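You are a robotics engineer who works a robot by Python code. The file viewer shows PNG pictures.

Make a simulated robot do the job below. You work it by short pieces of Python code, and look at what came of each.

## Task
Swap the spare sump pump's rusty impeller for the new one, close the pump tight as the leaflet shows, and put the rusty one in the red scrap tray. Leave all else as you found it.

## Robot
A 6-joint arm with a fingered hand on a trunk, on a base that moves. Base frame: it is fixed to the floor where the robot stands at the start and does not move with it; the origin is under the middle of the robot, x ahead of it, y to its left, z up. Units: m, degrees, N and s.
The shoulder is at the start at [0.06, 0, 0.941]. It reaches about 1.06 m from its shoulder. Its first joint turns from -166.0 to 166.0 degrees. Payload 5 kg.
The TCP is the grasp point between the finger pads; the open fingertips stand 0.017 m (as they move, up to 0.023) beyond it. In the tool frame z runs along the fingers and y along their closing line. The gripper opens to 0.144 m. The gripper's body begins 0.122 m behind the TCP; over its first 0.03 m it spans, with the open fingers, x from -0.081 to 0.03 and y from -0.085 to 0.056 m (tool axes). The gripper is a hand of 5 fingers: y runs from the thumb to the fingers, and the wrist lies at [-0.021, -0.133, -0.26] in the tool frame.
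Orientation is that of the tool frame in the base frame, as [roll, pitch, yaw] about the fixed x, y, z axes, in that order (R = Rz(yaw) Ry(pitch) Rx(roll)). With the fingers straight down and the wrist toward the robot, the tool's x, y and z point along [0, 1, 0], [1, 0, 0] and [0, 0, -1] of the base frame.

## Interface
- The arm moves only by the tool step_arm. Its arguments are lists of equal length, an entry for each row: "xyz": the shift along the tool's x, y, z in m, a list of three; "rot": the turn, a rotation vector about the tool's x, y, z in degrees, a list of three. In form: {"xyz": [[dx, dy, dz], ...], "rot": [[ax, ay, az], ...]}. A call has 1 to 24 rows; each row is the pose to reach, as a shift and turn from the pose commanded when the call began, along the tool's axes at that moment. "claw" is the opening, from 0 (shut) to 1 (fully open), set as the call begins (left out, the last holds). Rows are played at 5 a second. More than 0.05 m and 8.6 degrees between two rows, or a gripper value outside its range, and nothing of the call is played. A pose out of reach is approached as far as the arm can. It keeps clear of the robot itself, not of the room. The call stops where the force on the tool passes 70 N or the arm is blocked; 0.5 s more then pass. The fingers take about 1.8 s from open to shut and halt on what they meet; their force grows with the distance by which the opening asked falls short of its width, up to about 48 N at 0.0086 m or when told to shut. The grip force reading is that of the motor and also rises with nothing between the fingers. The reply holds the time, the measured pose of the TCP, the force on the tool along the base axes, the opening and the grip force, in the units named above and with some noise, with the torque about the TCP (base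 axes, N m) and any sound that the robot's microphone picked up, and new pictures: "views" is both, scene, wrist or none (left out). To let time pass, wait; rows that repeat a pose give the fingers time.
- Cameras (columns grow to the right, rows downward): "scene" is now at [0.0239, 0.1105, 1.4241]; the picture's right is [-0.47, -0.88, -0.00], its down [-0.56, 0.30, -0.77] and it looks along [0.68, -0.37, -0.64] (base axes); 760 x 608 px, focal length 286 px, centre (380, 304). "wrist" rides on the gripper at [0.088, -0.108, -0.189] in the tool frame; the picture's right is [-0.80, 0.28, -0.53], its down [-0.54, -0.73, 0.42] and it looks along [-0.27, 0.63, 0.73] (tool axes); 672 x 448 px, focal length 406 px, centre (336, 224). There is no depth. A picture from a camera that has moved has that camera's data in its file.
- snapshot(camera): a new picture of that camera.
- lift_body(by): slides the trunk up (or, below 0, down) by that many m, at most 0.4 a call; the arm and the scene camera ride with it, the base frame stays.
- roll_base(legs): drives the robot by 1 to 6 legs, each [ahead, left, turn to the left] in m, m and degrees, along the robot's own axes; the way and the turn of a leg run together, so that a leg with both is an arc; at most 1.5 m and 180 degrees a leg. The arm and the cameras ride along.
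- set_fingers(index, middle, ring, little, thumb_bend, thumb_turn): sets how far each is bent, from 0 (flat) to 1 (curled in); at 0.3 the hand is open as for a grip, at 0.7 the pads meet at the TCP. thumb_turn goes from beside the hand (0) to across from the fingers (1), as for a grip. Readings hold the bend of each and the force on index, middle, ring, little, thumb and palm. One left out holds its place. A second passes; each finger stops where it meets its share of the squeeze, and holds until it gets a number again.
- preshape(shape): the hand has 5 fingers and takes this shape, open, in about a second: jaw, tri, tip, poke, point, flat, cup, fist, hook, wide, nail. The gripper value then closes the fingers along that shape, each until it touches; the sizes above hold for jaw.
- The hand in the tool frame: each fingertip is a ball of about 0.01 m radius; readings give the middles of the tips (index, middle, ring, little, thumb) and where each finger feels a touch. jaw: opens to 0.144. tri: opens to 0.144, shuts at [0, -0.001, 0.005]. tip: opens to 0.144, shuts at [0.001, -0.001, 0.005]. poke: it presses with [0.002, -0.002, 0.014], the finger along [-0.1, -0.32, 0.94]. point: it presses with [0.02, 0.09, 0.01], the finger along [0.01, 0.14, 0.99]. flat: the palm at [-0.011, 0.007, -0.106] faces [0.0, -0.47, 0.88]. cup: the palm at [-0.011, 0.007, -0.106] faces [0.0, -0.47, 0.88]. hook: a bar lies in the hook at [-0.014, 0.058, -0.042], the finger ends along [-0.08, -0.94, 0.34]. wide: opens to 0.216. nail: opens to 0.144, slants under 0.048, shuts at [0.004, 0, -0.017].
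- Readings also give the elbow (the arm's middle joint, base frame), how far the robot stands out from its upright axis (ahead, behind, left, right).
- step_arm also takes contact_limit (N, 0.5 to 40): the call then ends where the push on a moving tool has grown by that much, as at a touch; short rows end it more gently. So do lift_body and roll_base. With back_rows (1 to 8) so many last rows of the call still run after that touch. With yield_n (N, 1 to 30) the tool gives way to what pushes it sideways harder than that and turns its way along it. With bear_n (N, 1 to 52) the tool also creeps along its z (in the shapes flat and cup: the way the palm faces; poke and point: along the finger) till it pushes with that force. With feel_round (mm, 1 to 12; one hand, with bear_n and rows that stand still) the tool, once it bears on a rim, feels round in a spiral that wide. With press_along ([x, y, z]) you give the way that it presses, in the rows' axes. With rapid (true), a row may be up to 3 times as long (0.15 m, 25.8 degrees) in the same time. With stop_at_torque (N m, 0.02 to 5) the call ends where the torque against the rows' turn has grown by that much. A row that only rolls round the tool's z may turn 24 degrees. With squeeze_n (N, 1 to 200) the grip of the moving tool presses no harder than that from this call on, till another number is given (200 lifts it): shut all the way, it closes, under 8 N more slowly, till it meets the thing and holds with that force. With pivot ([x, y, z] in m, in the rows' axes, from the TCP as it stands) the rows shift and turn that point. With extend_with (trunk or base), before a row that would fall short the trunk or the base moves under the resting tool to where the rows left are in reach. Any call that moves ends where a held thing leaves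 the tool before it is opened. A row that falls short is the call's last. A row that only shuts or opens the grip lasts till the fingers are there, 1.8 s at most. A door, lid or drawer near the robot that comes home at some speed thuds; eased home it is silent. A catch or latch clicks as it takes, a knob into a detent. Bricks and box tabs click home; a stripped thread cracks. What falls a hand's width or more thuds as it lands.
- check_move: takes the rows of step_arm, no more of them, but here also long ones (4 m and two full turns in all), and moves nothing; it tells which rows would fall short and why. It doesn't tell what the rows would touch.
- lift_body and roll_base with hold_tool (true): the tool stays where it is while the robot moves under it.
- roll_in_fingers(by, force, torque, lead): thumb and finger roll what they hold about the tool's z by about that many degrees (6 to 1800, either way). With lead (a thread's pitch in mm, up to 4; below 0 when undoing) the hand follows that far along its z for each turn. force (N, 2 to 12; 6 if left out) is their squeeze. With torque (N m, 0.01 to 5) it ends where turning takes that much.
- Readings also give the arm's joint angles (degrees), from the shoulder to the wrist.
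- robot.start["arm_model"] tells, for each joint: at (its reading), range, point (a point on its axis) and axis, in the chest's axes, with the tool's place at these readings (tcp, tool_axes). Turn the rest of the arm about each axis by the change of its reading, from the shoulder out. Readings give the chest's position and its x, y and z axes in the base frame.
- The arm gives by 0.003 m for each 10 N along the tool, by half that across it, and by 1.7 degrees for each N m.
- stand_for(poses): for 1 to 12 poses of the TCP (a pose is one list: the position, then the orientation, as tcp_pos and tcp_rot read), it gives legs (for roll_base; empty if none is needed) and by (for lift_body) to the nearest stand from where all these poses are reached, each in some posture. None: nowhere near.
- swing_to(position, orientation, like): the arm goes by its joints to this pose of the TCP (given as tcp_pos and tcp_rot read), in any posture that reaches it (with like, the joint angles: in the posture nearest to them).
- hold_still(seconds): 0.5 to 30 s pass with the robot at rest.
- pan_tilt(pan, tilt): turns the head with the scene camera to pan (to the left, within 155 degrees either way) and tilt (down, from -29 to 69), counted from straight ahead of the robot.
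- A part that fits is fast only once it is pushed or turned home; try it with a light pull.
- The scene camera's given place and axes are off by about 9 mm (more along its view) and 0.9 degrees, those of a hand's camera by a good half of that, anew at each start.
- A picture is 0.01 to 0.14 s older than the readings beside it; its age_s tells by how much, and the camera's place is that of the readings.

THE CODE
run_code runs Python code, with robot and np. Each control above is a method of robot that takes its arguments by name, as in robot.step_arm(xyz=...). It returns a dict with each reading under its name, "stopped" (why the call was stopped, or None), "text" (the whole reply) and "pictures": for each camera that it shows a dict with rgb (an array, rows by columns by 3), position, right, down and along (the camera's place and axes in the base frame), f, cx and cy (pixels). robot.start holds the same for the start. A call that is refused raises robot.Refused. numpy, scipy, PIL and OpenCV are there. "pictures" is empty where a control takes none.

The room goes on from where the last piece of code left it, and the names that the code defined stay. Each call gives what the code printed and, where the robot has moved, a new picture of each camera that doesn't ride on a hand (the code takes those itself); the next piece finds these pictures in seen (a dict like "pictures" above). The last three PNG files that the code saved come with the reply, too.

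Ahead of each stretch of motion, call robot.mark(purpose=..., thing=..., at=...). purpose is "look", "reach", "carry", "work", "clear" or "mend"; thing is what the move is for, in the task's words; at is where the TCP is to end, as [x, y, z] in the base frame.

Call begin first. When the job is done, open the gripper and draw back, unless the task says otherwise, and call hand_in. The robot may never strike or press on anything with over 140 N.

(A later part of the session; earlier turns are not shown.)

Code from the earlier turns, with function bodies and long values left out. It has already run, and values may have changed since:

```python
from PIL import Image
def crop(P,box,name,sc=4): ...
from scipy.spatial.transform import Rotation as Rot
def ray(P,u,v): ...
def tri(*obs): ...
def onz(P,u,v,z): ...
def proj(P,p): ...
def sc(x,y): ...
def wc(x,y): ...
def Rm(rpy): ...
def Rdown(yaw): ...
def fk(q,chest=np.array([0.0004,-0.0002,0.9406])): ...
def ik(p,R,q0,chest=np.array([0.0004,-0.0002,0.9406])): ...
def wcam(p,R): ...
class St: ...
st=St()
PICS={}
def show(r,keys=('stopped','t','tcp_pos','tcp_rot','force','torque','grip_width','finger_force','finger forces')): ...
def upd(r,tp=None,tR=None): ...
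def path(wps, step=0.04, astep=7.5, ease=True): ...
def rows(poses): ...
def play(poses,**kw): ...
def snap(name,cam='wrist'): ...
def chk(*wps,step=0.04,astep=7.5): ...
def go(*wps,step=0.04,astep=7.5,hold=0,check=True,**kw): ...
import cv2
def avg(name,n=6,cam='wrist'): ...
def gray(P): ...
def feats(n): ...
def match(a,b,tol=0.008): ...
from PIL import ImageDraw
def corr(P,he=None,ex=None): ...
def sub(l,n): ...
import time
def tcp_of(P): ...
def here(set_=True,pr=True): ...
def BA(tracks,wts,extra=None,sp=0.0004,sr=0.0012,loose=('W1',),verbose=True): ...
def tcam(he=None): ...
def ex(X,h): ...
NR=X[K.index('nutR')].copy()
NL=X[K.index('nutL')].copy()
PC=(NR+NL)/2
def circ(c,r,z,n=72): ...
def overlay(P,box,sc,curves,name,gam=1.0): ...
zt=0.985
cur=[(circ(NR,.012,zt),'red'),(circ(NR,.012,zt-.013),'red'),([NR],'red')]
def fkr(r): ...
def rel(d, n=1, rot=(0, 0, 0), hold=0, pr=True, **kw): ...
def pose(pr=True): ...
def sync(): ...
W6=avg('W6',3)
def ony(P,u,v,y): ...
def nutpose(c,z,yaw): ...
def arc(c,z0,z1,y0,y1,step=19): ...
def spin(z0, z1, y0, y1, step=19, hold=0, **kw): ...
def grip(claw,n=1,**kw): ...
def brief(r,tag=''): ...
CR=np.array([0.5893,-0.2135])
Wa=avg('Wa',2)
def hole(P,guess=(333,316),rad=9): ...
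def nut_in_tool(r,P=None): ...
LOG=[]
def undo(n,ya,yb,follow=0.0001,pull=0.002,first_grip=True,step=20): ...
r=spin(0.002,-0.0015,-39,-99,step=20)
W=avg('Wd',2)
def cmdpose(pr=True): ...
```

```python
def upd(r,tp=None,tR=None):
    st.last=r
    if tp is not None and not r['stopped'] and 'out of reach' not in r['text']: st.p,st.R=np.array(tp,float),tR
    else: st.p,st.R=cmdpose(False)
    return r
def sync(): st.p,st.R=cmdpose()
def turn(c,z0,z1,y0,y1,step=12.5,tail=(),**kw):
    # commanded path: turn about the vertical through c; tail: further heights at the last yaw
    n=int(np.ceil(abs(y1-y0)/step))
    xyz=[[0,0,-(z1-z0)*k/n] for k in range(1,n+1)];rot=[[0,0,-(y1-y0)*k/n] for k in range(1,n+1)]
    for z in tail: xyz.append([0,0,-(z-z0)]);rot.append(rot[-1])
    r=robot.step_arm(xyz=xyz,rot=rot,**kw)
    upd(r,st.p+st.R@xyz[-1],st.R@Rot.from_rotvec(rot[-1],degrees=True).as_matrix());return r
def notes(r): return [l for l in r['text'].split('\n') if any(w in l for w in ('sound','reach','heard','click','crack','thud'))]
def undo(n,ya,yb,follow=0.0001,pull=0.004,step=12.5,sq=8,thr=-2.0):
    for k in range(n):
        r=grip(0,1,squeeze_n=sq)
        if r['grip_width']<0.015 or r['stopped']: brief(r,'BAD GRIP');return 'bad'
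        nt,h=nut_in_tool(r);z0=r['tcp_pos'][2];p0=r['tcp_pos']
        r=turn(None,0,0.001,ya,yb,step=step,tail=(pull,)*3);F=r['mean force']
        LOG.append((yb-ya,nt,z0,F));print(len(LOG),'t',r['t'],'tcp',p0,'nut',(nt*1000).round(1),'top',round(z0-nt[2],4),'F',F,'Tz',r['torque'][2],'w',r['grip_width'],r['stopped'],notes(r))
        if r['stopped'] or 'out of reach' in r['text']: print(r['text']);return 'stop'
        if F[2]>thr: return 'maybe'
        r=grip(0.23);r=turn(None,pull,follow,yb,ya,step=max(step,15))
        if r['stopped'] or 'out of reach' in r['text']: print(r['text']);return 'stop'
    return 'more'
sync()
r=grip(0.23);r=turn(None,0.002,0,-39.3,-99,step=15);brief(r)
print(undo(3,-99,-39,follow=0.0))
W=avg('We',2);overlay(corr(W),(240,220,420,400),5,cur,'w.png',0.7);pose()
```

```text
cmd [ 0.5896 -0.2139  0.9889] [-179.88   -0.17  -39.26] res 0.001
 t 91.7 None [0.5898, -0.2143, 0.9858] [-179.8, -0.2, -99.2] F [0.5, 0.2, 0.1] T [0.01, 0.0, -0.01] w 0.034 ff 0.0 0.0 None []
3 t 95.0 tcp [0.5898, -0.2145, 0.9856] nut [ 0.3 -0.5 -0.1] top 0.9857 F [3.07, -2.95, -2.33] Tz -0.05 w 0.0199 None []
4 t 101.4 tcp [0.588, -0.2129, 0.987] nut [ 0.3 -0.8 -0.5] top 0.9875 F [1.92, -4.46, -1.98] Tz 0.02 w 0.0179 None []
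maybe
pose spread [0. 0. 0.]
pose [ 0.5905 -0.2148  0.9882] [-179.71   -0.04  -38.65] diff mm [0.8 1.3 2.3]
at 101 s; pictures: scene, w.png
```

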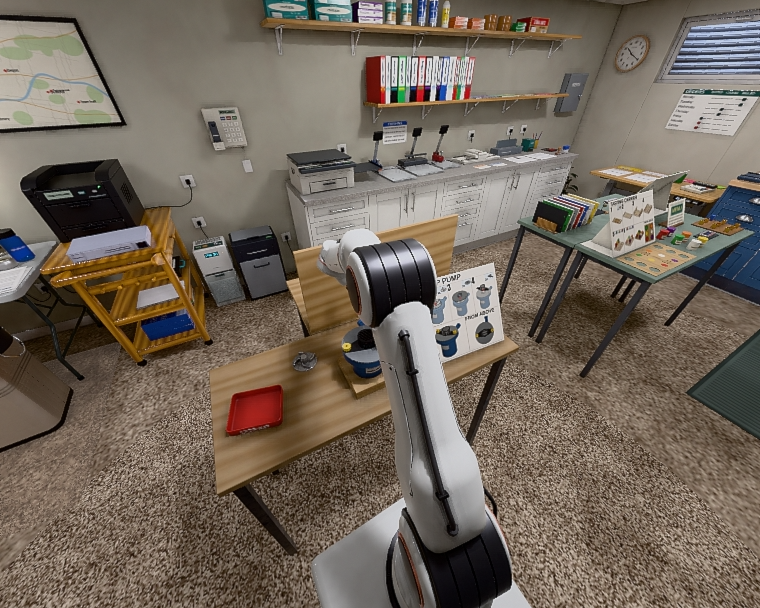

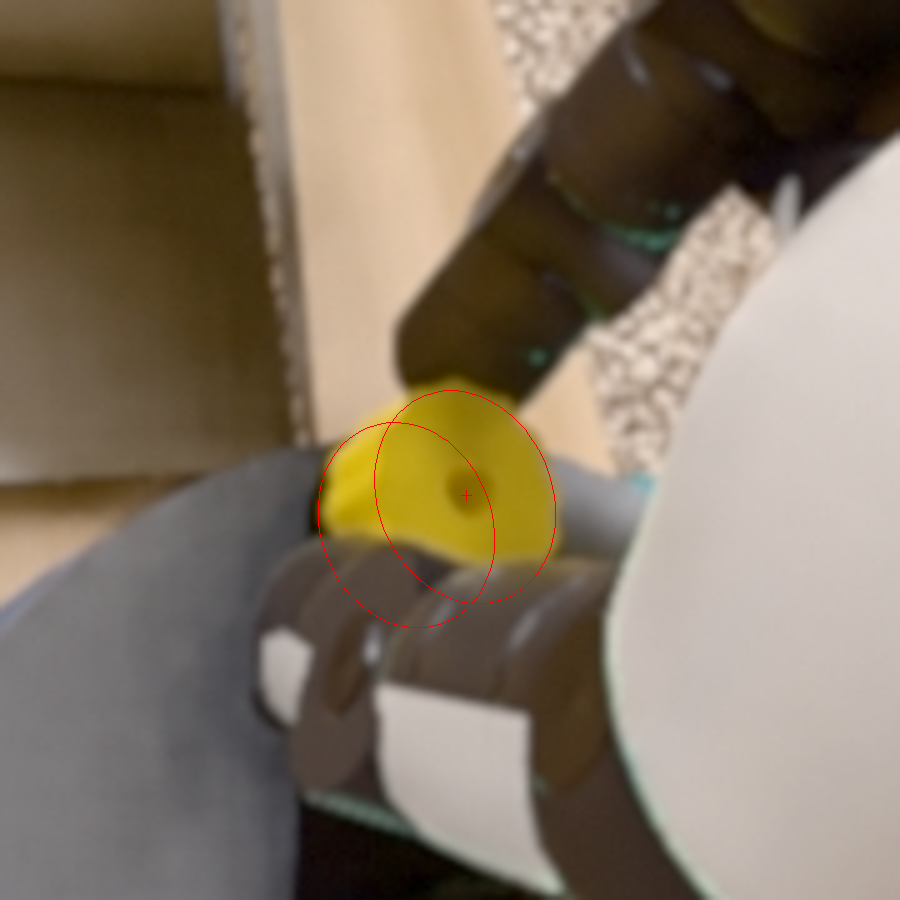

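```python
def topview(P,c,half,z,res=0.0002,gam=0.7):
    n=int(2*half/res);g=(np.arange(n)+.5)*res-half
    Yg,Xg=np.meshgrid(c[1]-g,c[0]-g)   # picture up = +x, left = +y
    q=np.stack([Xg,Yg,np.full_like(Xg,z)],-1)-P['position'];d=q@P['along']
    u=P['cx']+P['f']*(q@P['right'])/d-.5;v=P['cy']+P['f']*(q@P['down'])/d-.5
    im=cv2.remap(np.asarray(P['rgb'],'float32'),u.astype('float32'),v.astype('float32'),cv2.INTER_CUBIC)
    return Image.fromarray((255*(im.clip(0,255)/255)**gam).astype('uint8'))
def tvdraw(im,c,half,curves,res=0.0002):
    d=ImageDraw.Draw(im)
    for cu,col in curves:
        uv=[((c[1]-p[1]+half)/res,(c[0]-p[0]+half)/res) for p in cu]
        if len(uv)==1: u=uv[0];d.line([u[0]-5,u[1],u[0]+5,u[1]],fill=col);d.line([u[0],u[1]-5,u[0],u[1]+5],fill=col)
        else: d.line(uv,fill=col)
    return im
def sheet(ims,cols,name):
    w,h=ims[0].size;rows_=(len(ims)+cols-1)//cols;S_=Image.new('RGB',(w*cols,h*rows_))
    for i,im in enumerate(ims): S_.paste(im,(w*(i%cols),h*(i//cols)))
    S_.save(name)
ims=[]
for n in ('W4','W6','W8','Wa','Wd','We'):
    P=corr(PICS[n]);im=topview(P,NR,0.05,0.9675,gam=0.5)
    pts=[([onz(P,*proj(P,[NR[0],NR[1],z]),0.9675)],'red') for z in (0.985,0.989)]
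    tvdraw(im,NR,0.05,[(circ(PC,.08,0),'cyan')]+pts);ImageDraw.Draw(im).text((5,5),n,fill='red');ims.append(im)
sheet(ims,3,'w.png')
```

```text
at 101 s; pictures: w.png
```

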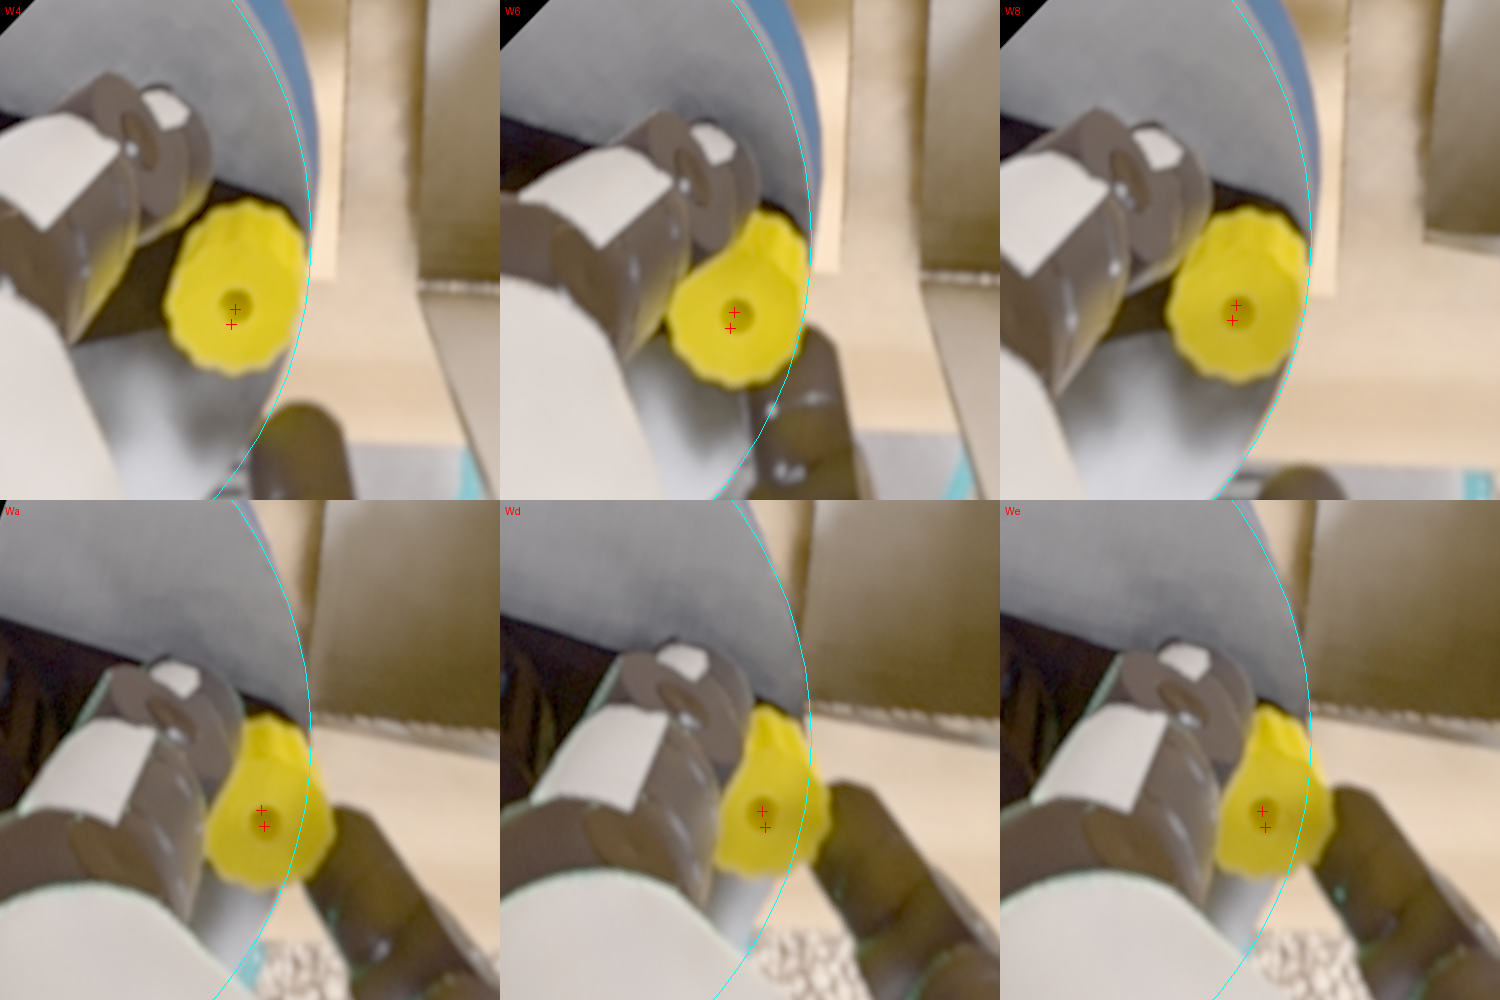

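```python
r=grip(0.23);r=turn(None,0.004,0.0014,-39,-101,step=15);brief(r);sync()
def undo(n,ya,yb,follow=0.0001,pull=0.0035,step=13,sq=8,thr=-1.2):
    for k in range(n):
        r=grip(0,1,squeeze_n=sq)
        if r['grip_width']<0.015 or r['stopped']: brief(r,'BAD GRIP');return 'bad'
        P=snap('G%d'%(len(LOG)+1));nt,h=nut_in_tool(r,P);z0=r['tcp_pos'][2];p0=r['tcp_pos']
        r=turn(None,0,0.001,ya,yb,step=step,tail=(pull,)*3);F=r['mean force'];snap('E%d'%(len(LOG)+1))
        LOG.append((yb-ya,nt,z0,F));print(len(LOG),'t',r['t'],'tcp',p0,'nut',(nt*1000).round(1),'top',round(z0-nt[2],4),'F',F,'Tz',r['torque'][2],'w',r['grip_width'],r['stopped'],notes(r))
        if r['stopped'] or 'out of reach' in r['text']: print(r['text']);return 'stop'
        if F[2]>thr: return 'maybe'
        r=grip(0.23);r=turn(None,pull,follow,yb,ya,step=max(step,16))
        if r['stopped'] or 'out of reach' in r['text']: print(r['text']);return 'stop'
    return 'more'
def tvs(names,c,name='w.png',cols=4,half=0.035):
    ims=[]
    for n in names:
        P=corr(PICS[n]);im=topview(P,c,half,0.9675,gam=0.5)
        pts=[([onz(P,*proj(P,[c[0],c[1],z]),0.9675)],'red') for z in (0.985,0.989)]
        tvdraw(im,c,half,[(circ(PC,.08,0),'cyan')]+pts);ImageDraw.Draw(im).text((5,5),n,fill='red');ims.append(im)
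    sheet(ims,cols,name)
n0=len(LOG)
print(undo(4,-101,-38,follow=0.0))
tvs(['G%d'%i for i in range(n0+1,len(LOG)+1)]+['E%d'%i for i in range(n0+1,len(LOG)+1)],NR,cols=len(LOG)-n0)
```

```text
t 105.8 None [0.5902, -0.2142, 0.9901] [-179.8, 0.0, -101.0] F [-0.7, -0.1, 0.2] T [0.0, -0.01, 0.02] w 0.0318 ff 0.1 0.0 None []
cmd [ 0.5897 -0.214   0.9879] [-179.87    0.03 -100.95] res 0.001
5 t 108.7 tcp [0.59, -0.2139, 0.9898] nut [-1.3  0.8  3.3] top 0.9865 F [0.39, -0.42, -1.03] Tz -0.02 w 0.0201 None []
maybe
at 109 s; pictures: scene, w.png
```

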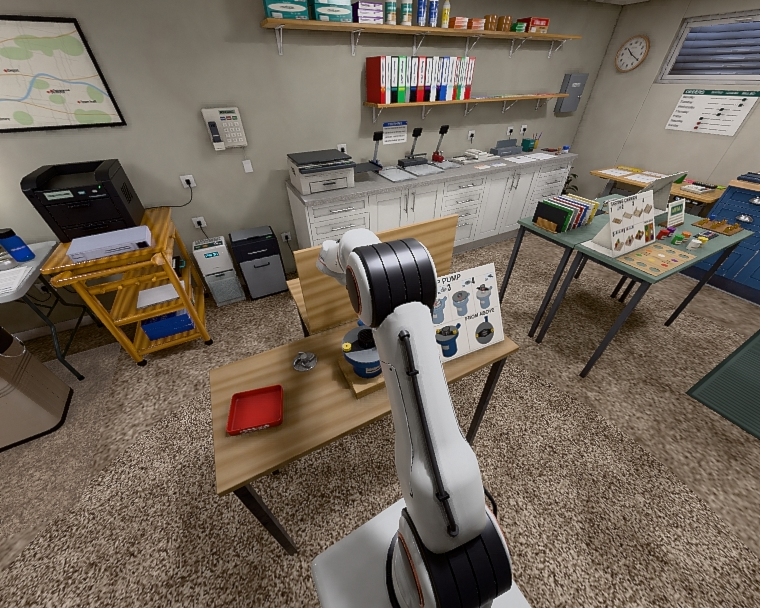

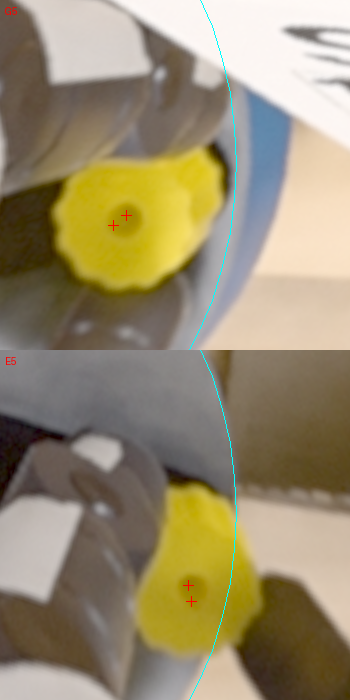

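```python
from scipy.ndimage import map_coordinates
def sample(P,pts):
    q=pts-P['position'];d=q@P['along']
    u=P['cx']+P['f']*(q@P['right'])/d-.5;v=P['cy']+P['f']*(q@P['down'])/d-.5
    rgb=np.asarray(P['rgb'],float)
    return np.stack([map_coordinates(rgb[...,k],[v,u],order=1) for k in range(3)],-1)
def flute(n,z=0.986,c=NR):
    P=corr(PICS[n]);h=hole(P,proj(P,[c[0],c[1],z]).round());c=onz(P,*h,z)
    az=np.arctan2(*(c-P['position'])[[1,0]])
    a=az+np.radians(np.arange(-85,85,1.0));rr=np.arange(0.009,0.016,0.0001)
    pts=np.stack([c[0]+np.outer(np.cos(a),rr),c[1]+np.outer(np.sin(a),rr),np.full((len(a),len(rr)),z)],-1)
    s=sample(P,pts);y=np.clip(s[...,0]-s[...,2],0,None);y=np.clip((y-y[:,-5:].mean(1,keepdims=True))/(y[:,:5].mean(1,keepdims=True)-y[:,-5:].mean(1,keepdims=True)),0,1)
    rad=0.009+y.sum(1)*0.0001
    A=np.c_[np.ones_like(a),np.cos(a),np.sin(a),np.cos(2*a),np.sin(2*a),np.cos(12*a),np.sin(12*a)];co=np.linalg.lstsq(A,rad,rcond=None)[0]
    return round(np.degrees(np.arctan2(co[6],co[5]))/12%30,1),round(np.hypot(co[5],co[6])*1000,2),round(rad.mean()*1000,1)
for n in ('W3','W4','W5','W6','W8','W9','Wa','Wb','Wc','Wd','We','G5','E5'): print(n,flute(n),Rot.from_matrix(PICS[n]['tcp'][1]).as_euler('xyz',degrees=True)[2].round(1))
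print(st.last['text'])
```

```text
W3 (np.float64(28.0), np.float64(0.14), np.float64(11.7)) -52.4
W4 (np.float64(26.8), np.float64(0.24), np.float64(12.2)) -65.0
W5 (np.float64(25.6), np.float64(0.24), np.float64(12.4)) -65.1
W6 (np.float64(26.1), np.float64(0.25), np.float64(12.5)) -65.1
W8 (np.float64(29.4), np.float64(0.2), np.float64(12.2)) -64.9
W9 (np.float64(0.9), np.float64(0.27), np.float64(12.6)) -95.0
Wa (np.float64(23.9), np.float64(0.18), np.float64(12.1)) -40.4
Wb (np.float64(21.0), np.float64(0.34), np.float64(12.5)) -99.4
Wc (np.float64(15.0), np.float64(0.08), np.float64(11.9)) -39.3
Wd (np.float64(17.5), np.float64(0.28), np.float64(11.8)) -39.0
We (np.float64(18.8), np.float64(0.15), np.float64(11.9)) -38.7
G5 (np.float64(20.4), np.float64(0.28), np.float64(12.6)) -101.0
E5 (np.float64(18.6), np.float64(0.09), np.float64(12.0)) -38.0
t: 108.7
tcp_pos: [0.5904, -0.2151, 0.9889]
tcp_rot: [-179.9, -0.1, -38.0]
force: [1.6, 0.1, -2.2]
mean force: [0.39, -0.42, -1.03]
torque: [-0.03, 0.01, -0.02]
grip_width: 0.0201
finger_force: 7.8
shape: tip
bend: [0.64, 1.0, 1.0, 1.0, 0.64, 1.0]
finger forces: [6.0, 0.1, 0.0, 0.1, 6.6, 0.0]
fingertips: [[0.0011, 0.0195, 0.0062], [-0.012, -0.0018, -0.0826], [-0.035, -0.0073, -0.0934], [-0.0524, -0.0075, -0.1003], [0.0015, -0.0227, 0.004]]
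touch: [[-0.0007, 0.012, 0.006], -, -, -, [0.0001, -0.013, 0.0042]]
joint angles: [9.2, 32.6, 0.0, 86.7, -62.2, 98.4, 99.5]
elbow: [0.2822, -0.0347, 1.4164]
joints allow a turn about the tool's z of: [110.0, -90.0]
trunk travel left (down, up): [-0.55, 0.04]
robot x, y, heading: [-0.0035, 0.0002, -0.0]
stands out: [0.754, 0.319, 0.319, 0.319]
chest position: [0.001, 0.0, 1.1407]
chest axes: [[1.0, 0.0, -0.0016], [0.0, 1.0, 0.0001], [0.0016, -0.0001, 1.0]]
head pan, tilt: [-28.3, 39.5]
at 109 s; pictures: none, as the robot has not moved
```

```python
r=grip(0.23);r=turn(None,0.0035,-0.0005,-38,-101,step=16);brief(r)
n0=len(LOG)
print(undo(4,-101,-38,follow=0.0,pull=0.0065,sq=11,thr=-1.8))
tvs(['G%d'%i for i in range(n0+1,len(LOG)+1)]+['E%d'%i for i in range(n0+1,len(LOG)+1)],NR,cols=len(LOG)-n0)
```

```text
t 111.5 None [0.59, -0.2152, 0.9873] [179.9, 0.0, -100.9] F [-0.7, -0.3, -0.4] T [-0.01, -0.01, 0.02] w 0.0312 ff 0.0 0.0 None []
6 t 114.5 tcp [0.5898, -0.2156, 0.9878] nut [-1.7 -0.   0.4] top 0.9874 F [3.76, -1.45, -5.63] Tz -0.01 w 0.0185 None []
7 t 121.3 tcp [0.5902, -0.2147, 0.9885] nut [-0.9  0.5  1.1] top 0.9874 F [1.12, -2.25, -7.44] Tz -0.02 w 0.0202 None []
8 t 128.6 tcp [0.5888, -0.2149, 0.9893] nut [-1.  -0.   0.9] top 0.9884 F [0.22, -1.16, -7.47] Tz 0.01 w 0.0196 None []
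9 t 135.7 tcp [0.5893, -0.2147, 0.9881] nut [-1.3  1.   2.2] top 0.9859 F [-0.28, 0.79, -7.77] Tz -0.02 w 0.0178 None []
more
at 140 s; pictures: scene, w.png
```

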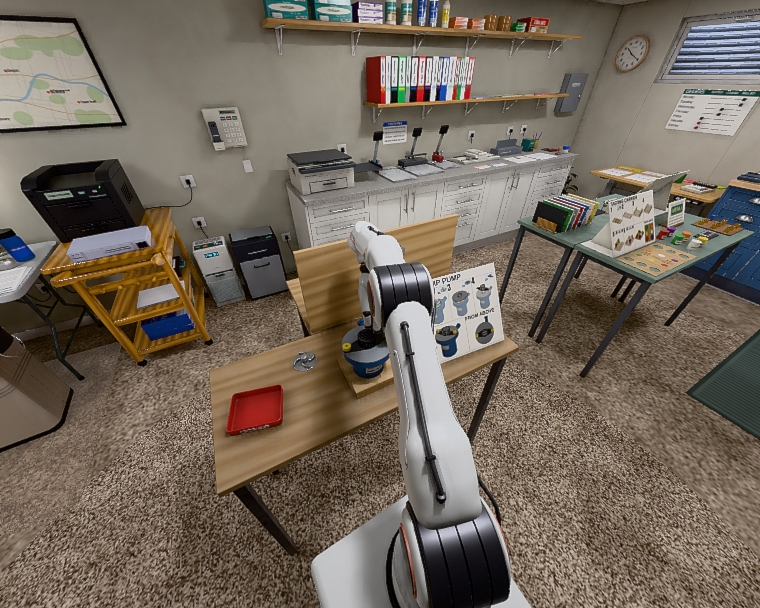

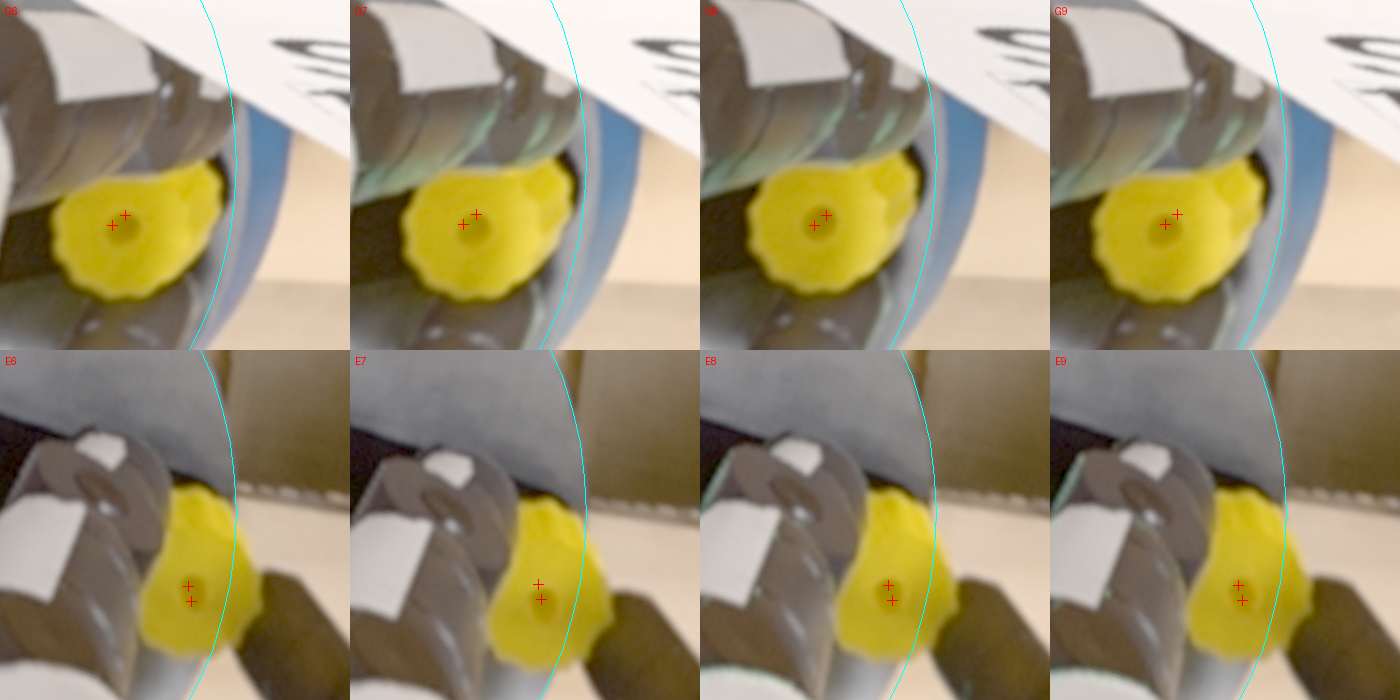

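```python
n0=len(LOG)
print(undo(10,-101,-38,follow=0.0001,pull=0.0053,sq=10,thr=-1.6,step=16))
L=list(range(n0+1,len(LOG)+1))[-4:]
tvs(['G%d'%i for i in L]+['E%d'%i for i in L],NR,cols=len(L))
```

```text
10 t 142.6 tcp [0.5912, -0.2144, 0.9871] nut [-0.7  0.  -0.6] top 0.9877 F [-0.7, -0.76, -7.29] Tz 0.0 w 0.0183 None []
11 t 149.8 tcp [0.5897, -0.2153, 0.9888] nut [-1.   0.3  0.6] top 0.9882 F [-0.42, 0.52, -5.06] Tz -0.01 w 0.0208 None []
12 t 156.9 tcp [0.5896, -0.2142, 0.9868] nut [-0.2 -0.  -1.3] top 0.9881 F [4.41, -2.2, -8.04] Tz -0.03 w 0.0188 None []
13 t 164.0 tcp [0.59, -0.2139, 0.9877] nut [ 0.5  1.4 -0.7] top 0.9884 F [-2.38, -0.46, -5.21] Tz 0.01 w 0.018 None []
14 t 171.0 tcp [0.5901, -0.2129, 0.9872] nut [0.2 3.  0. ] top 0.9872 F [-0.25, 2.35, -5.65] Tz -0.02 w 0.0217 None []
15 t 177.3 tcp [0.5889, -0.2137, 0.9878] nut [-0.5  1.8  1.2] top 0.9866 F [-2.69, 1.2, -4.19] Tz -0.03 w 0.0176 None []
16 t 183.6 tcp [0.5895, -0.2137, 0.9887] nut [0.1 1.5 0.4] top 0.9883 F [-1.87, 3.15, -6.07] Tz 0.04 w 0.0193 None []
17 t 190.3 tcp [0.589, -0.2142, 0.9875] nut [ 0.3  1.  -0.3] top 0.9878 F [-1.45, 1.74, -4.61] Tz -0.01 w 0.0196 None []
18 t 197.7 tcp [0.5882, -0.2133, 0.9881] nut [0.4 1.4 0.7] top 0.9874 F [-3.28, 2.27, -2.5] Tz 0.0 w 0.0185 None []
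19 t 204.2 tcp [0.59, -0.2138, 0.9876] nut [ 0.8  2.4 -1.2] top 0.9888 F [0.17, 0.1, 0.08] Tz -0.01 w 0.023 None []
maybe
at 204 s; pictures: scene, w.png
```

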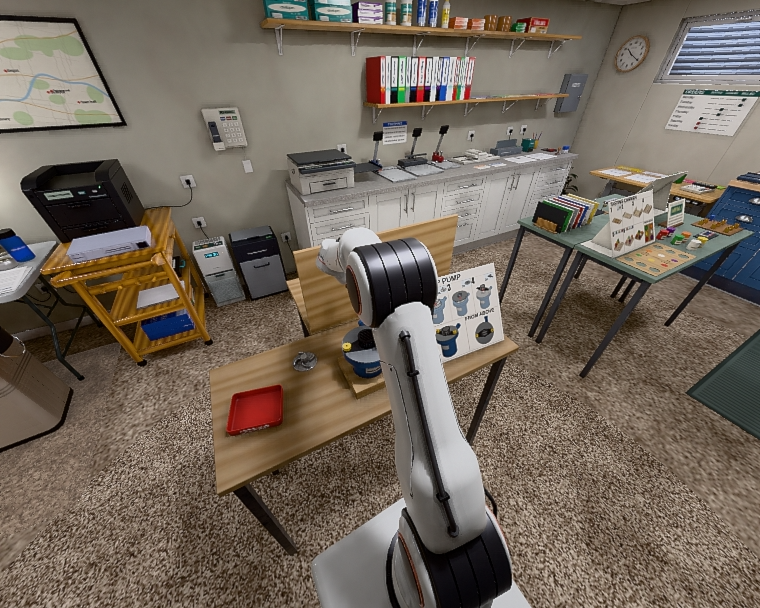

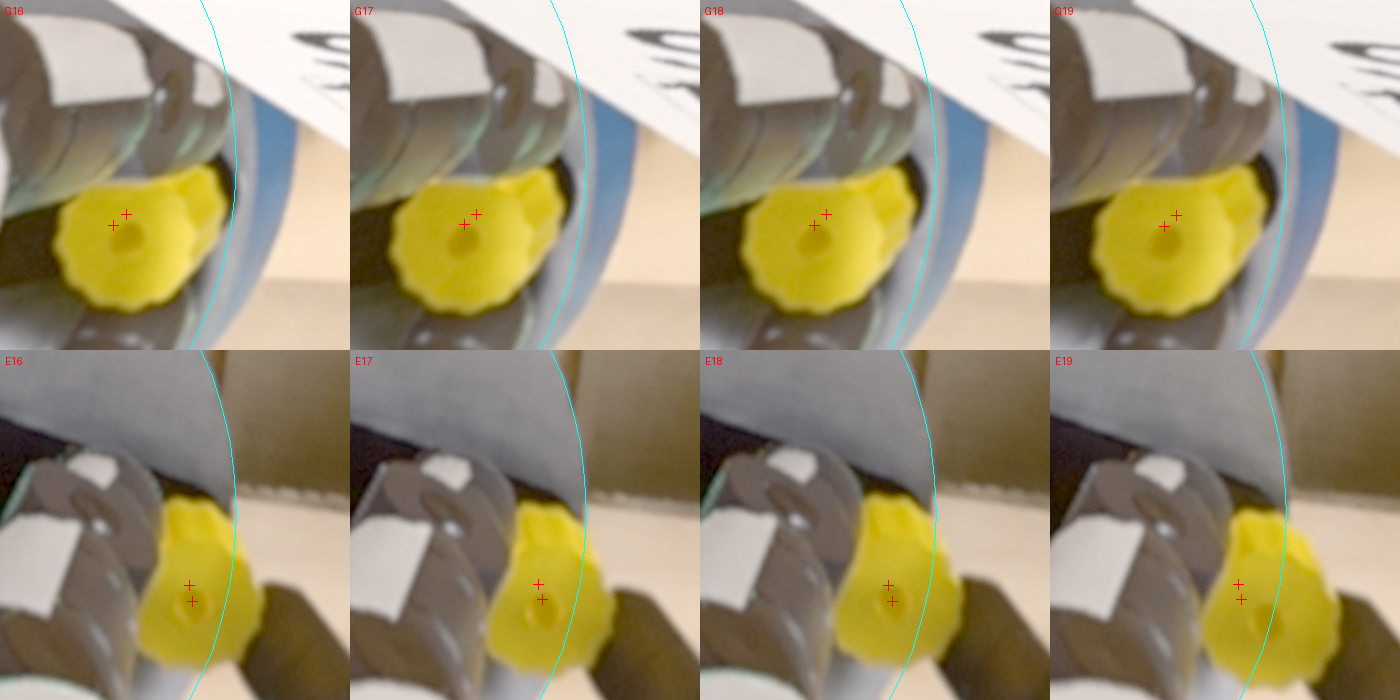

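```python
r=st.last;print(r['touch'],nut_in_tool(r));sync()
robot.mark(purpose='carry',thing='right thumb nut',at=[0.48,0.17,0.836])
r=go(([st.p[0],st.p[1],1.04],-38),step=0.016);brief(r)
time.sleep(0.3);P=avg('R1',3)
overlay(corr(P),(200,260,400,448),6,[([[*CR,0.976]],'red'),(circ(PC,.08,0.9675),'cyan')],'w.png',0.6)
print(nut_in_tool(r,P))
```

```text
[[0.0008, 0.014, 0.0049], None, None, None, [0.001, -0.0109, 0.0048]] (array([ 0.001 ,  0.0015, -0.0022]), array([335.2513, 310.488 ]))
cmd [ 0.5895 -0.214   0.994 ] [-179.87   -0.12  -37.98] res 0.001
{'stopped': None, 't': 205.2, 'tcp_pos': [0.5885, -0.2143, 1.0413], 'tcp_rot': [-179.9, -0.2, -38.0], 'force': [-0.4, -0.1, 0.1], 'torque': [-0.03, 0.0, -0.01], 'grip_width': 0.023, 'finger_force': 9.5, 'finger forces': [8.1, 0.0, 0.0, 0.1, 8.1, 0.0]}
 t 205.2 None [0.5885, -0.2143, 1.0413] [-179.9, -0.2, -38.0] F [-0.4, -0.1, 0.1] T [-0.03, 0.0, -0.01] w 0.023 ff 8.1 8.1 [[0.0002, 0.0148, 0.0045], None, None, None, [0.0004, -0.0095, 0.0039]] []
pose spread [0. 0. 0.]
(array([-0.0001,  0.0026, -0.0001]), array([335.2801, 310.7128]))
at 205 s; pictures: scene, w.png
```

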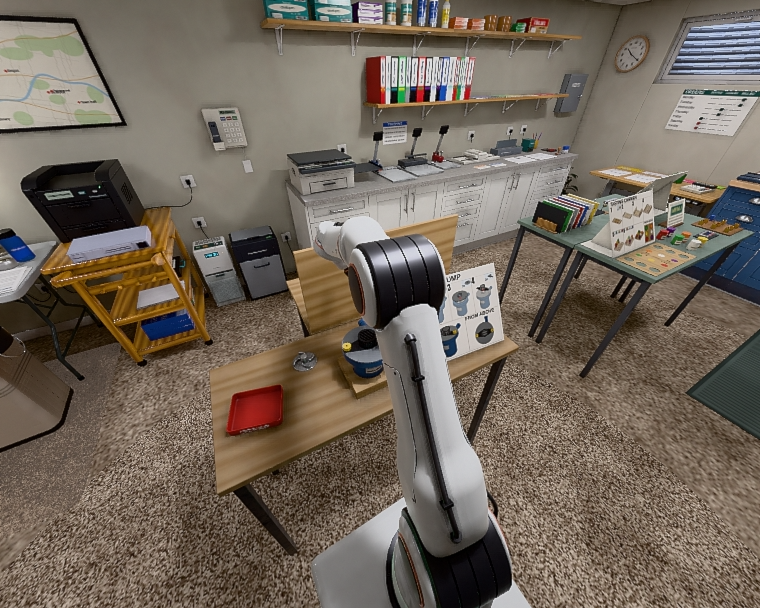

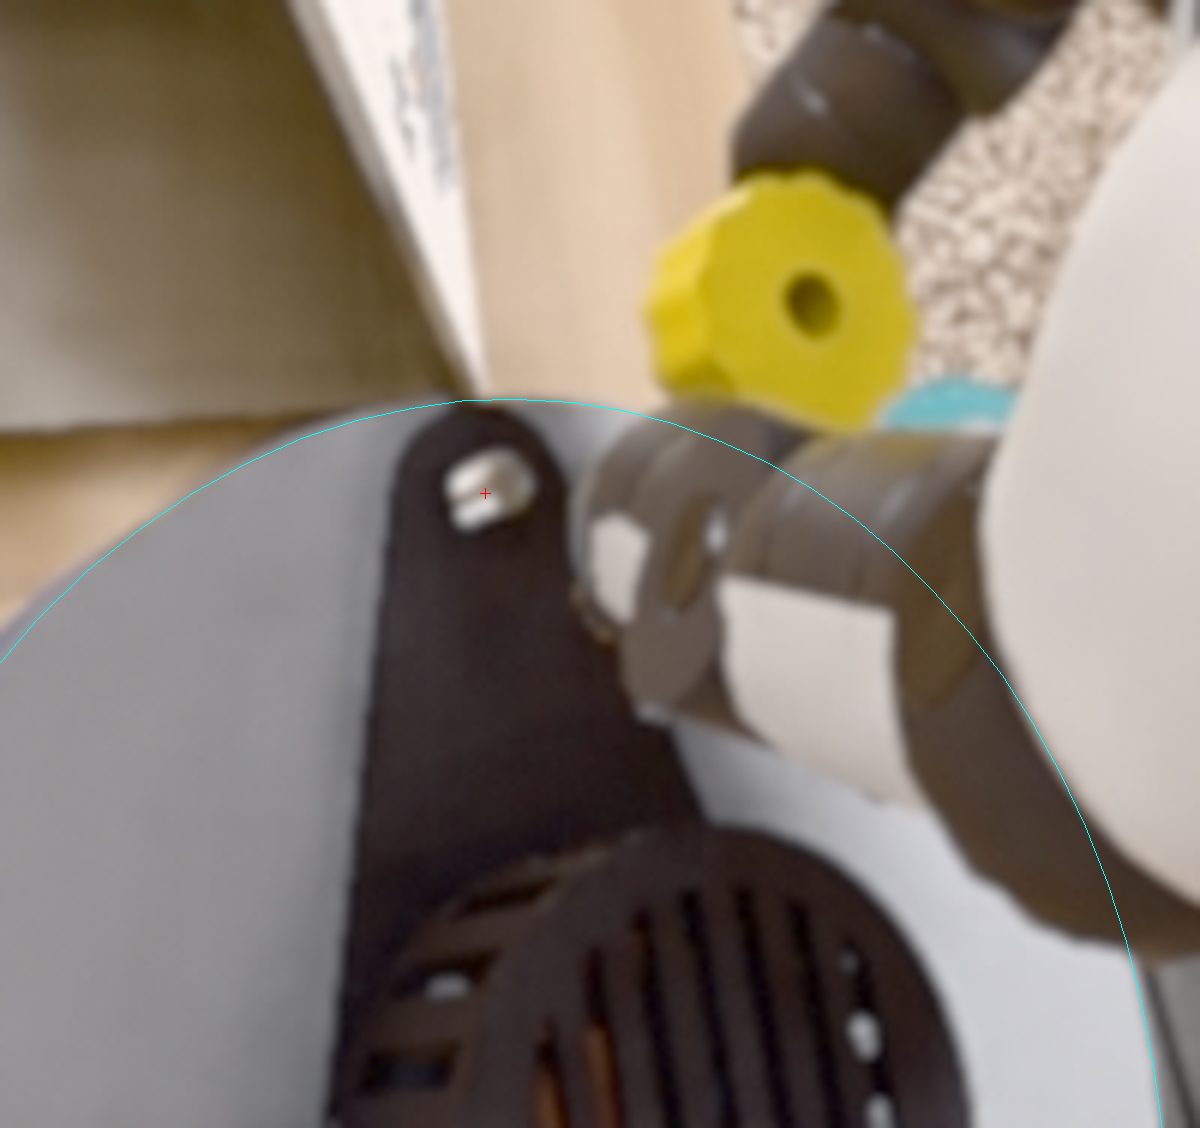

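```python
r=go(([.545,-.04,1.04],-32),([.50,.10,.96],-25),([.48,.17,.865],-20),([.48,.17,.848],-20),step=0.045)
time.sleep(0.2);P=avg('T1',2);pose()
r=go(([.48,.17,.826],-20),step=0.0015,contact_limit=2.5);brief(r);print(r['fingertips'],r['finger forces'])
P=avg('T2',2);pose();print(nut_in_tool(r,P))
crop(P,(240,220,420,400),'w.png',5)
```

```text
{'stopped': None, 't': 208.7, 'tcp_pos': [0.4801, 0.1699, 0.8483], 'tcp_rot': [179.9, 0.2, -20.0], 'force': [-0.2, 0.3, -0.1], 'torque': [0.01, -0.01, 0.02], 'grip_width': 0.022, 'finger_force': 9.8, 'finger forces': [8.8, 0.1, 0.1, 0.0, 8.8, 0.0]}
pose spread [0. 0. 0.]
pose [0.4798 0.1698 0.848 ] [179.88   0.13 -19.99] diff mm [0.6 0.3 0.5]
{'stopped': "stopped in row 9: the force on the tool changed by as much as was asked; the commanded pose now lies on the row's line, as far along as the tool got", 't': 210.9, 'tcp_pos': [0.4816, 0.1711, 0.8372], 'tcp_rot': [179.8, 0.2, -20.0], 'force': [-0.5, 0.9, 0.7], 'torque': [-0.01, 0.02, -0.04], 'grip_width': 0.0242, 'finger_force': 9.8, 'finger forces': [8.8, 0.0, 0.0, 0.0, 8.7, 0.0]}
 t 210.9 stopped in row 9: the force on the tool changed by as much as was asked; the commanded pose now lies on the row's line, as far along as the tool got [0.4816, 0.1711, 0.8372] [179.8, 0.2, -20.0] F [-0.5, 0.9, 0.7] T [-0.01, 0.02, -0.04] w 0.0242 ff 8.8 8.7 [[0.0001, 0.0137, 0.0049], None, None, None, [0.0011, -0.0101, 0.0031]] []
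[[0.0011, 0.0206, 0.0054], [-0.012, -0.0036, -0.0829], [-0.0358, -0.0058, -0.0933], [-0.053, -0.0079, -0.0996], [0.0009, -0.0189, 0.0019]] [8.8, 0.0, 0.0, 0.0, 8.7, 0.0]
pose spread [0. 0. 0.]
pose [0.4813 0.1707 0.8368] [179.83   0.17 -19.98] diff mm [0.7 0.7 0.8]
(array([ 0.0011,  0.0018, -0.0021]), array([335.161 , 310.0771]))
at 211 s; pictures: scene, w.png
```

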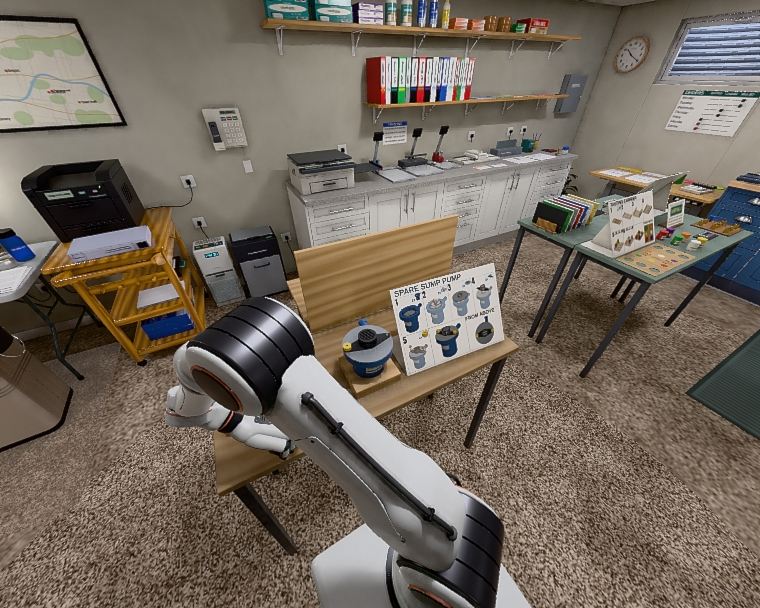

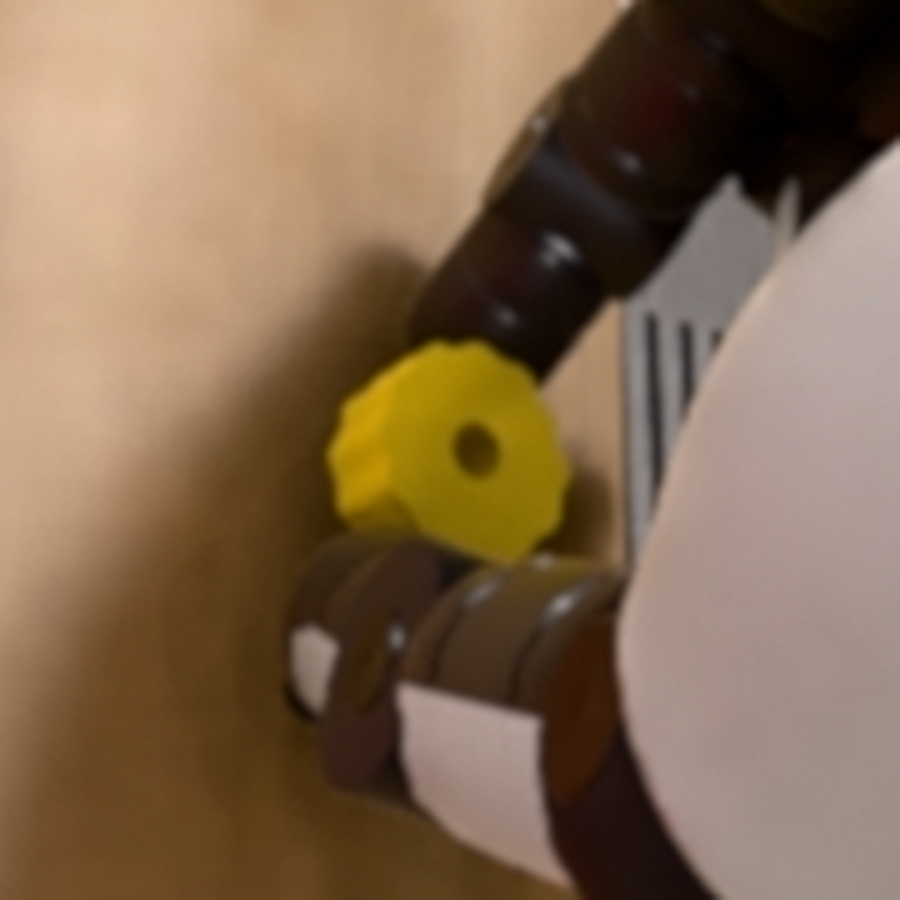

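```python
robot.mark(purpose='clear',thing='right thumb nut',at=[0.481,0.171,0.88])
r=grip(0.28);brief(r);print(r['fingertips'])
P=avg('T3',2);pose();h=hole(P);print(h);crop(P,(240,220,420,400),'w.png',5)
print([onz(corr(P),*h,z) for z in (0.832,0.834,0.836)],[onz(tcam(),*h,z) for z in (0.001,0.003,0.005)])
CH=np.array([0,0,1.1406])
for ys,q0 in (((-40,-60,-80,-100,-120,-140),[0,40,0,76,-58,120,113]),((40,60,80,100,120,140),[0,10,0,110,-60,50,80])):
    for y in ys:
        q0,e=ik(np.array([NL[0],NL[1],.988]),Rdown(y),q0,CH);print(y,q0.round(),round(e,4))
```

```text
t 212.4 None [0.4817, 0.171, 0.8374] [179.8, 0.1, -20.0] F [0.04, 0.08, 0.02] T [0.02, 0.02, 0.0] w 0.0443 ff 0.2 0.0 None []
[[-0.0003, 0.0311, 0.0052], [-0.0121, -0.0053, -0.0691], [-0.0347, -0.0094, -0.0805], [-0.0523, -0.012, -0.09], [-0.0005, -0.0312, 0.0037]]
pose spread [0. 0. 0.]
pose [0.4813 0.1706 0.837 ] [179.84   0.11 -19.97] diff mm [0.7 0.7 0.9]
[330.5533 313.0446]
[array([0.4802, 0.1679, 0.832 ]), array([0.4815, 0.1687, 0.834 ]), array([0.4827, 0.1694, 0.836 ])] [array([0.0017, 0.0005, 0.001 ]), array([0.0008, 0.0016, 0.003 ]), array([-0.0001,  0.0027,  0.005 ])]
-40 [ -4.  33.   0.  86. -60. 107. 107.] 0.0
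-60 [ -1.  39.   0.  77. -58. 120. 113.] 0.0
-80 [  3.  43.   0.  70. -55. 129. 121.] 0.0
-100 [  7.  45.   0.  67. -47. 133. 134.] 0.0
-120 [ 11.  45.   0.  67. -35. 130. 151.] 0.0
-140 [ 15.  42.   0.  72. -21. 120. 171.] 0.0
40 [ -1.   9.   0. 121. -63.  42.  80.] 0.0
60 [  4.   6.   0. 125. -53.  24.  60.] 0.0
80 [ 11.   5.   0. 126.  -1.  14.  -6.] 0.0
100 [ 17.   8.   0. 123.  40.  25. -73.] 0.0
120 [  21.   13.    0.  116.   40.   43. -100.] 0.0
140 [  23.   19.    0.  108.   31.   60. -119.] 0.0
at 212 s; pictures: scene, w.png
```

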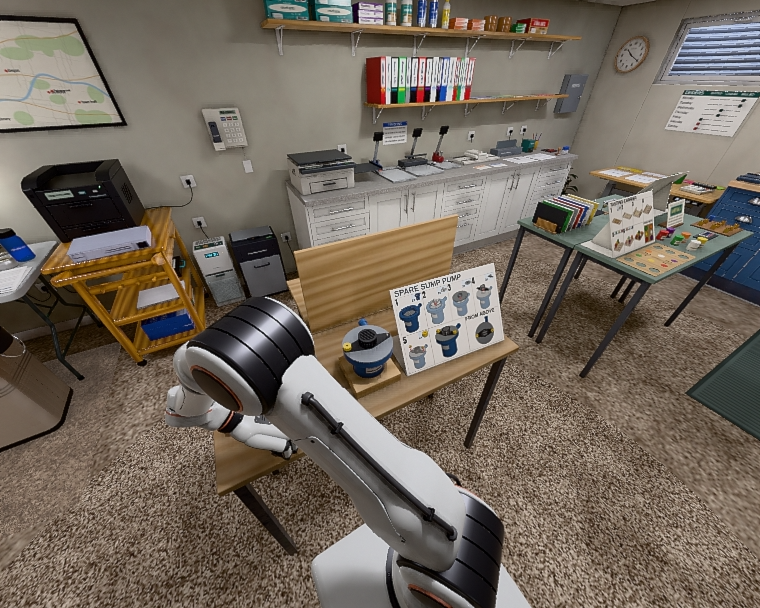

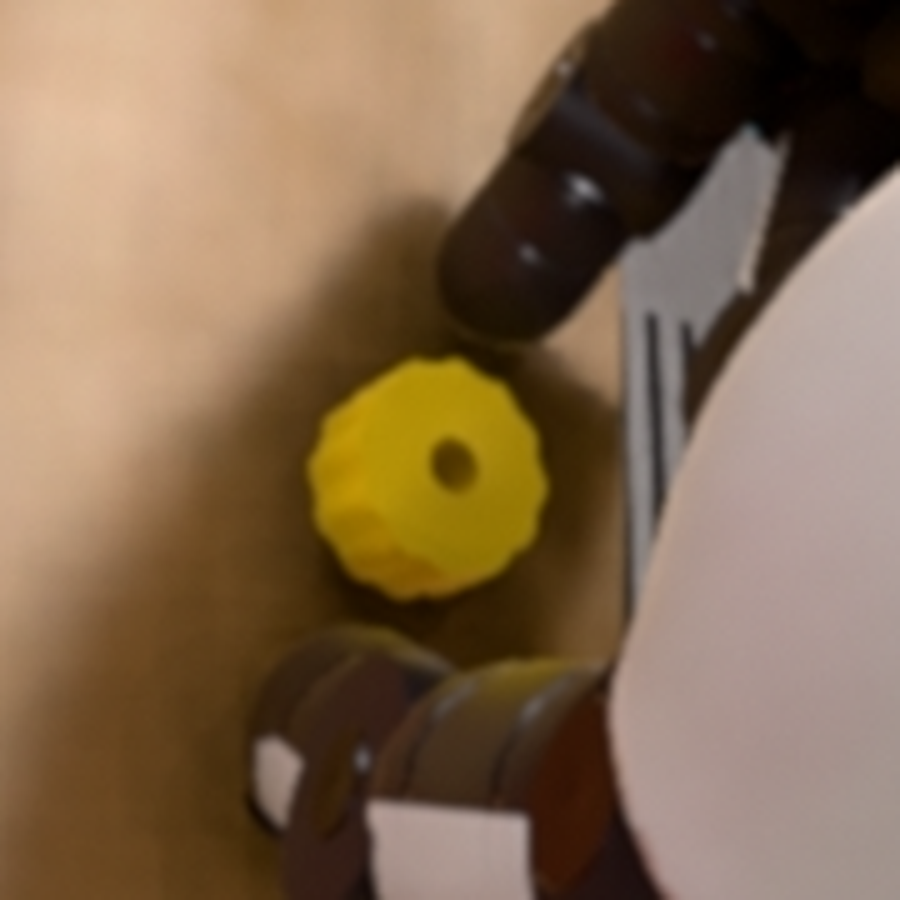

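```python
NUT1=dict(tcp=np.array([0.4813,0.1706,0.837]),yaw=-20,c=np.array([0.4813,0.1686]))
sync()
robot.mark(purpose='reach',thing='left thumb nut',at=[0.594,-0.078,0.987])
r=go(([.485,.165,.885],-24),([.52,.09,1.0],-60),([.58,-.05,1.04],-112),([.5935,-.078,1.015],-134),step=0.045,astep=8.3,claw=0.27)
time.sleep(0.3);P=avg('L1',3);pose()
cur=[(circ(NL,.012,zt),'red'),(circ(NL,.012,zt-.013),'red'),([NL],'red'),(circ(PC,.08,0.9675),'cyan'),(circ(PC,.028,.999),'cyan')]
overlay(corr(P),(0,0,672,448),2,cur,'w.png',0.7);overlay(corr(P),(220,240,400,420),6,cur,'w2.png',0.7)
```

```text
cmd [0.4805 0.1702 0.8378] [-179.97   -0.05  -19.98] res 0.0011
{'stopped': None, 't': 216.9, 'tcp_pos': [0.5932, -0.0787, 1.0165], 'tcp_rot': [180.0, -0.1, -133.8], 'force': [-0.3, 0.1, 0.0], 'torque': [0.0, 0.02, 0.02], 'grip_width': 0.04, 'finger_force': 0.1, 'finger forces': [0.1, 0.0, 0.0, 0.0, 0.1, 0.0]}
pose spread [0. 0. 0.]
pose [ 0.5928 -0.0783  1.0162] [ 180.     -0.2  -133.84] diff mm [ 0.9 -0.7  0.6]
at 217 s; pictures: scene, w.png, w2.png
```

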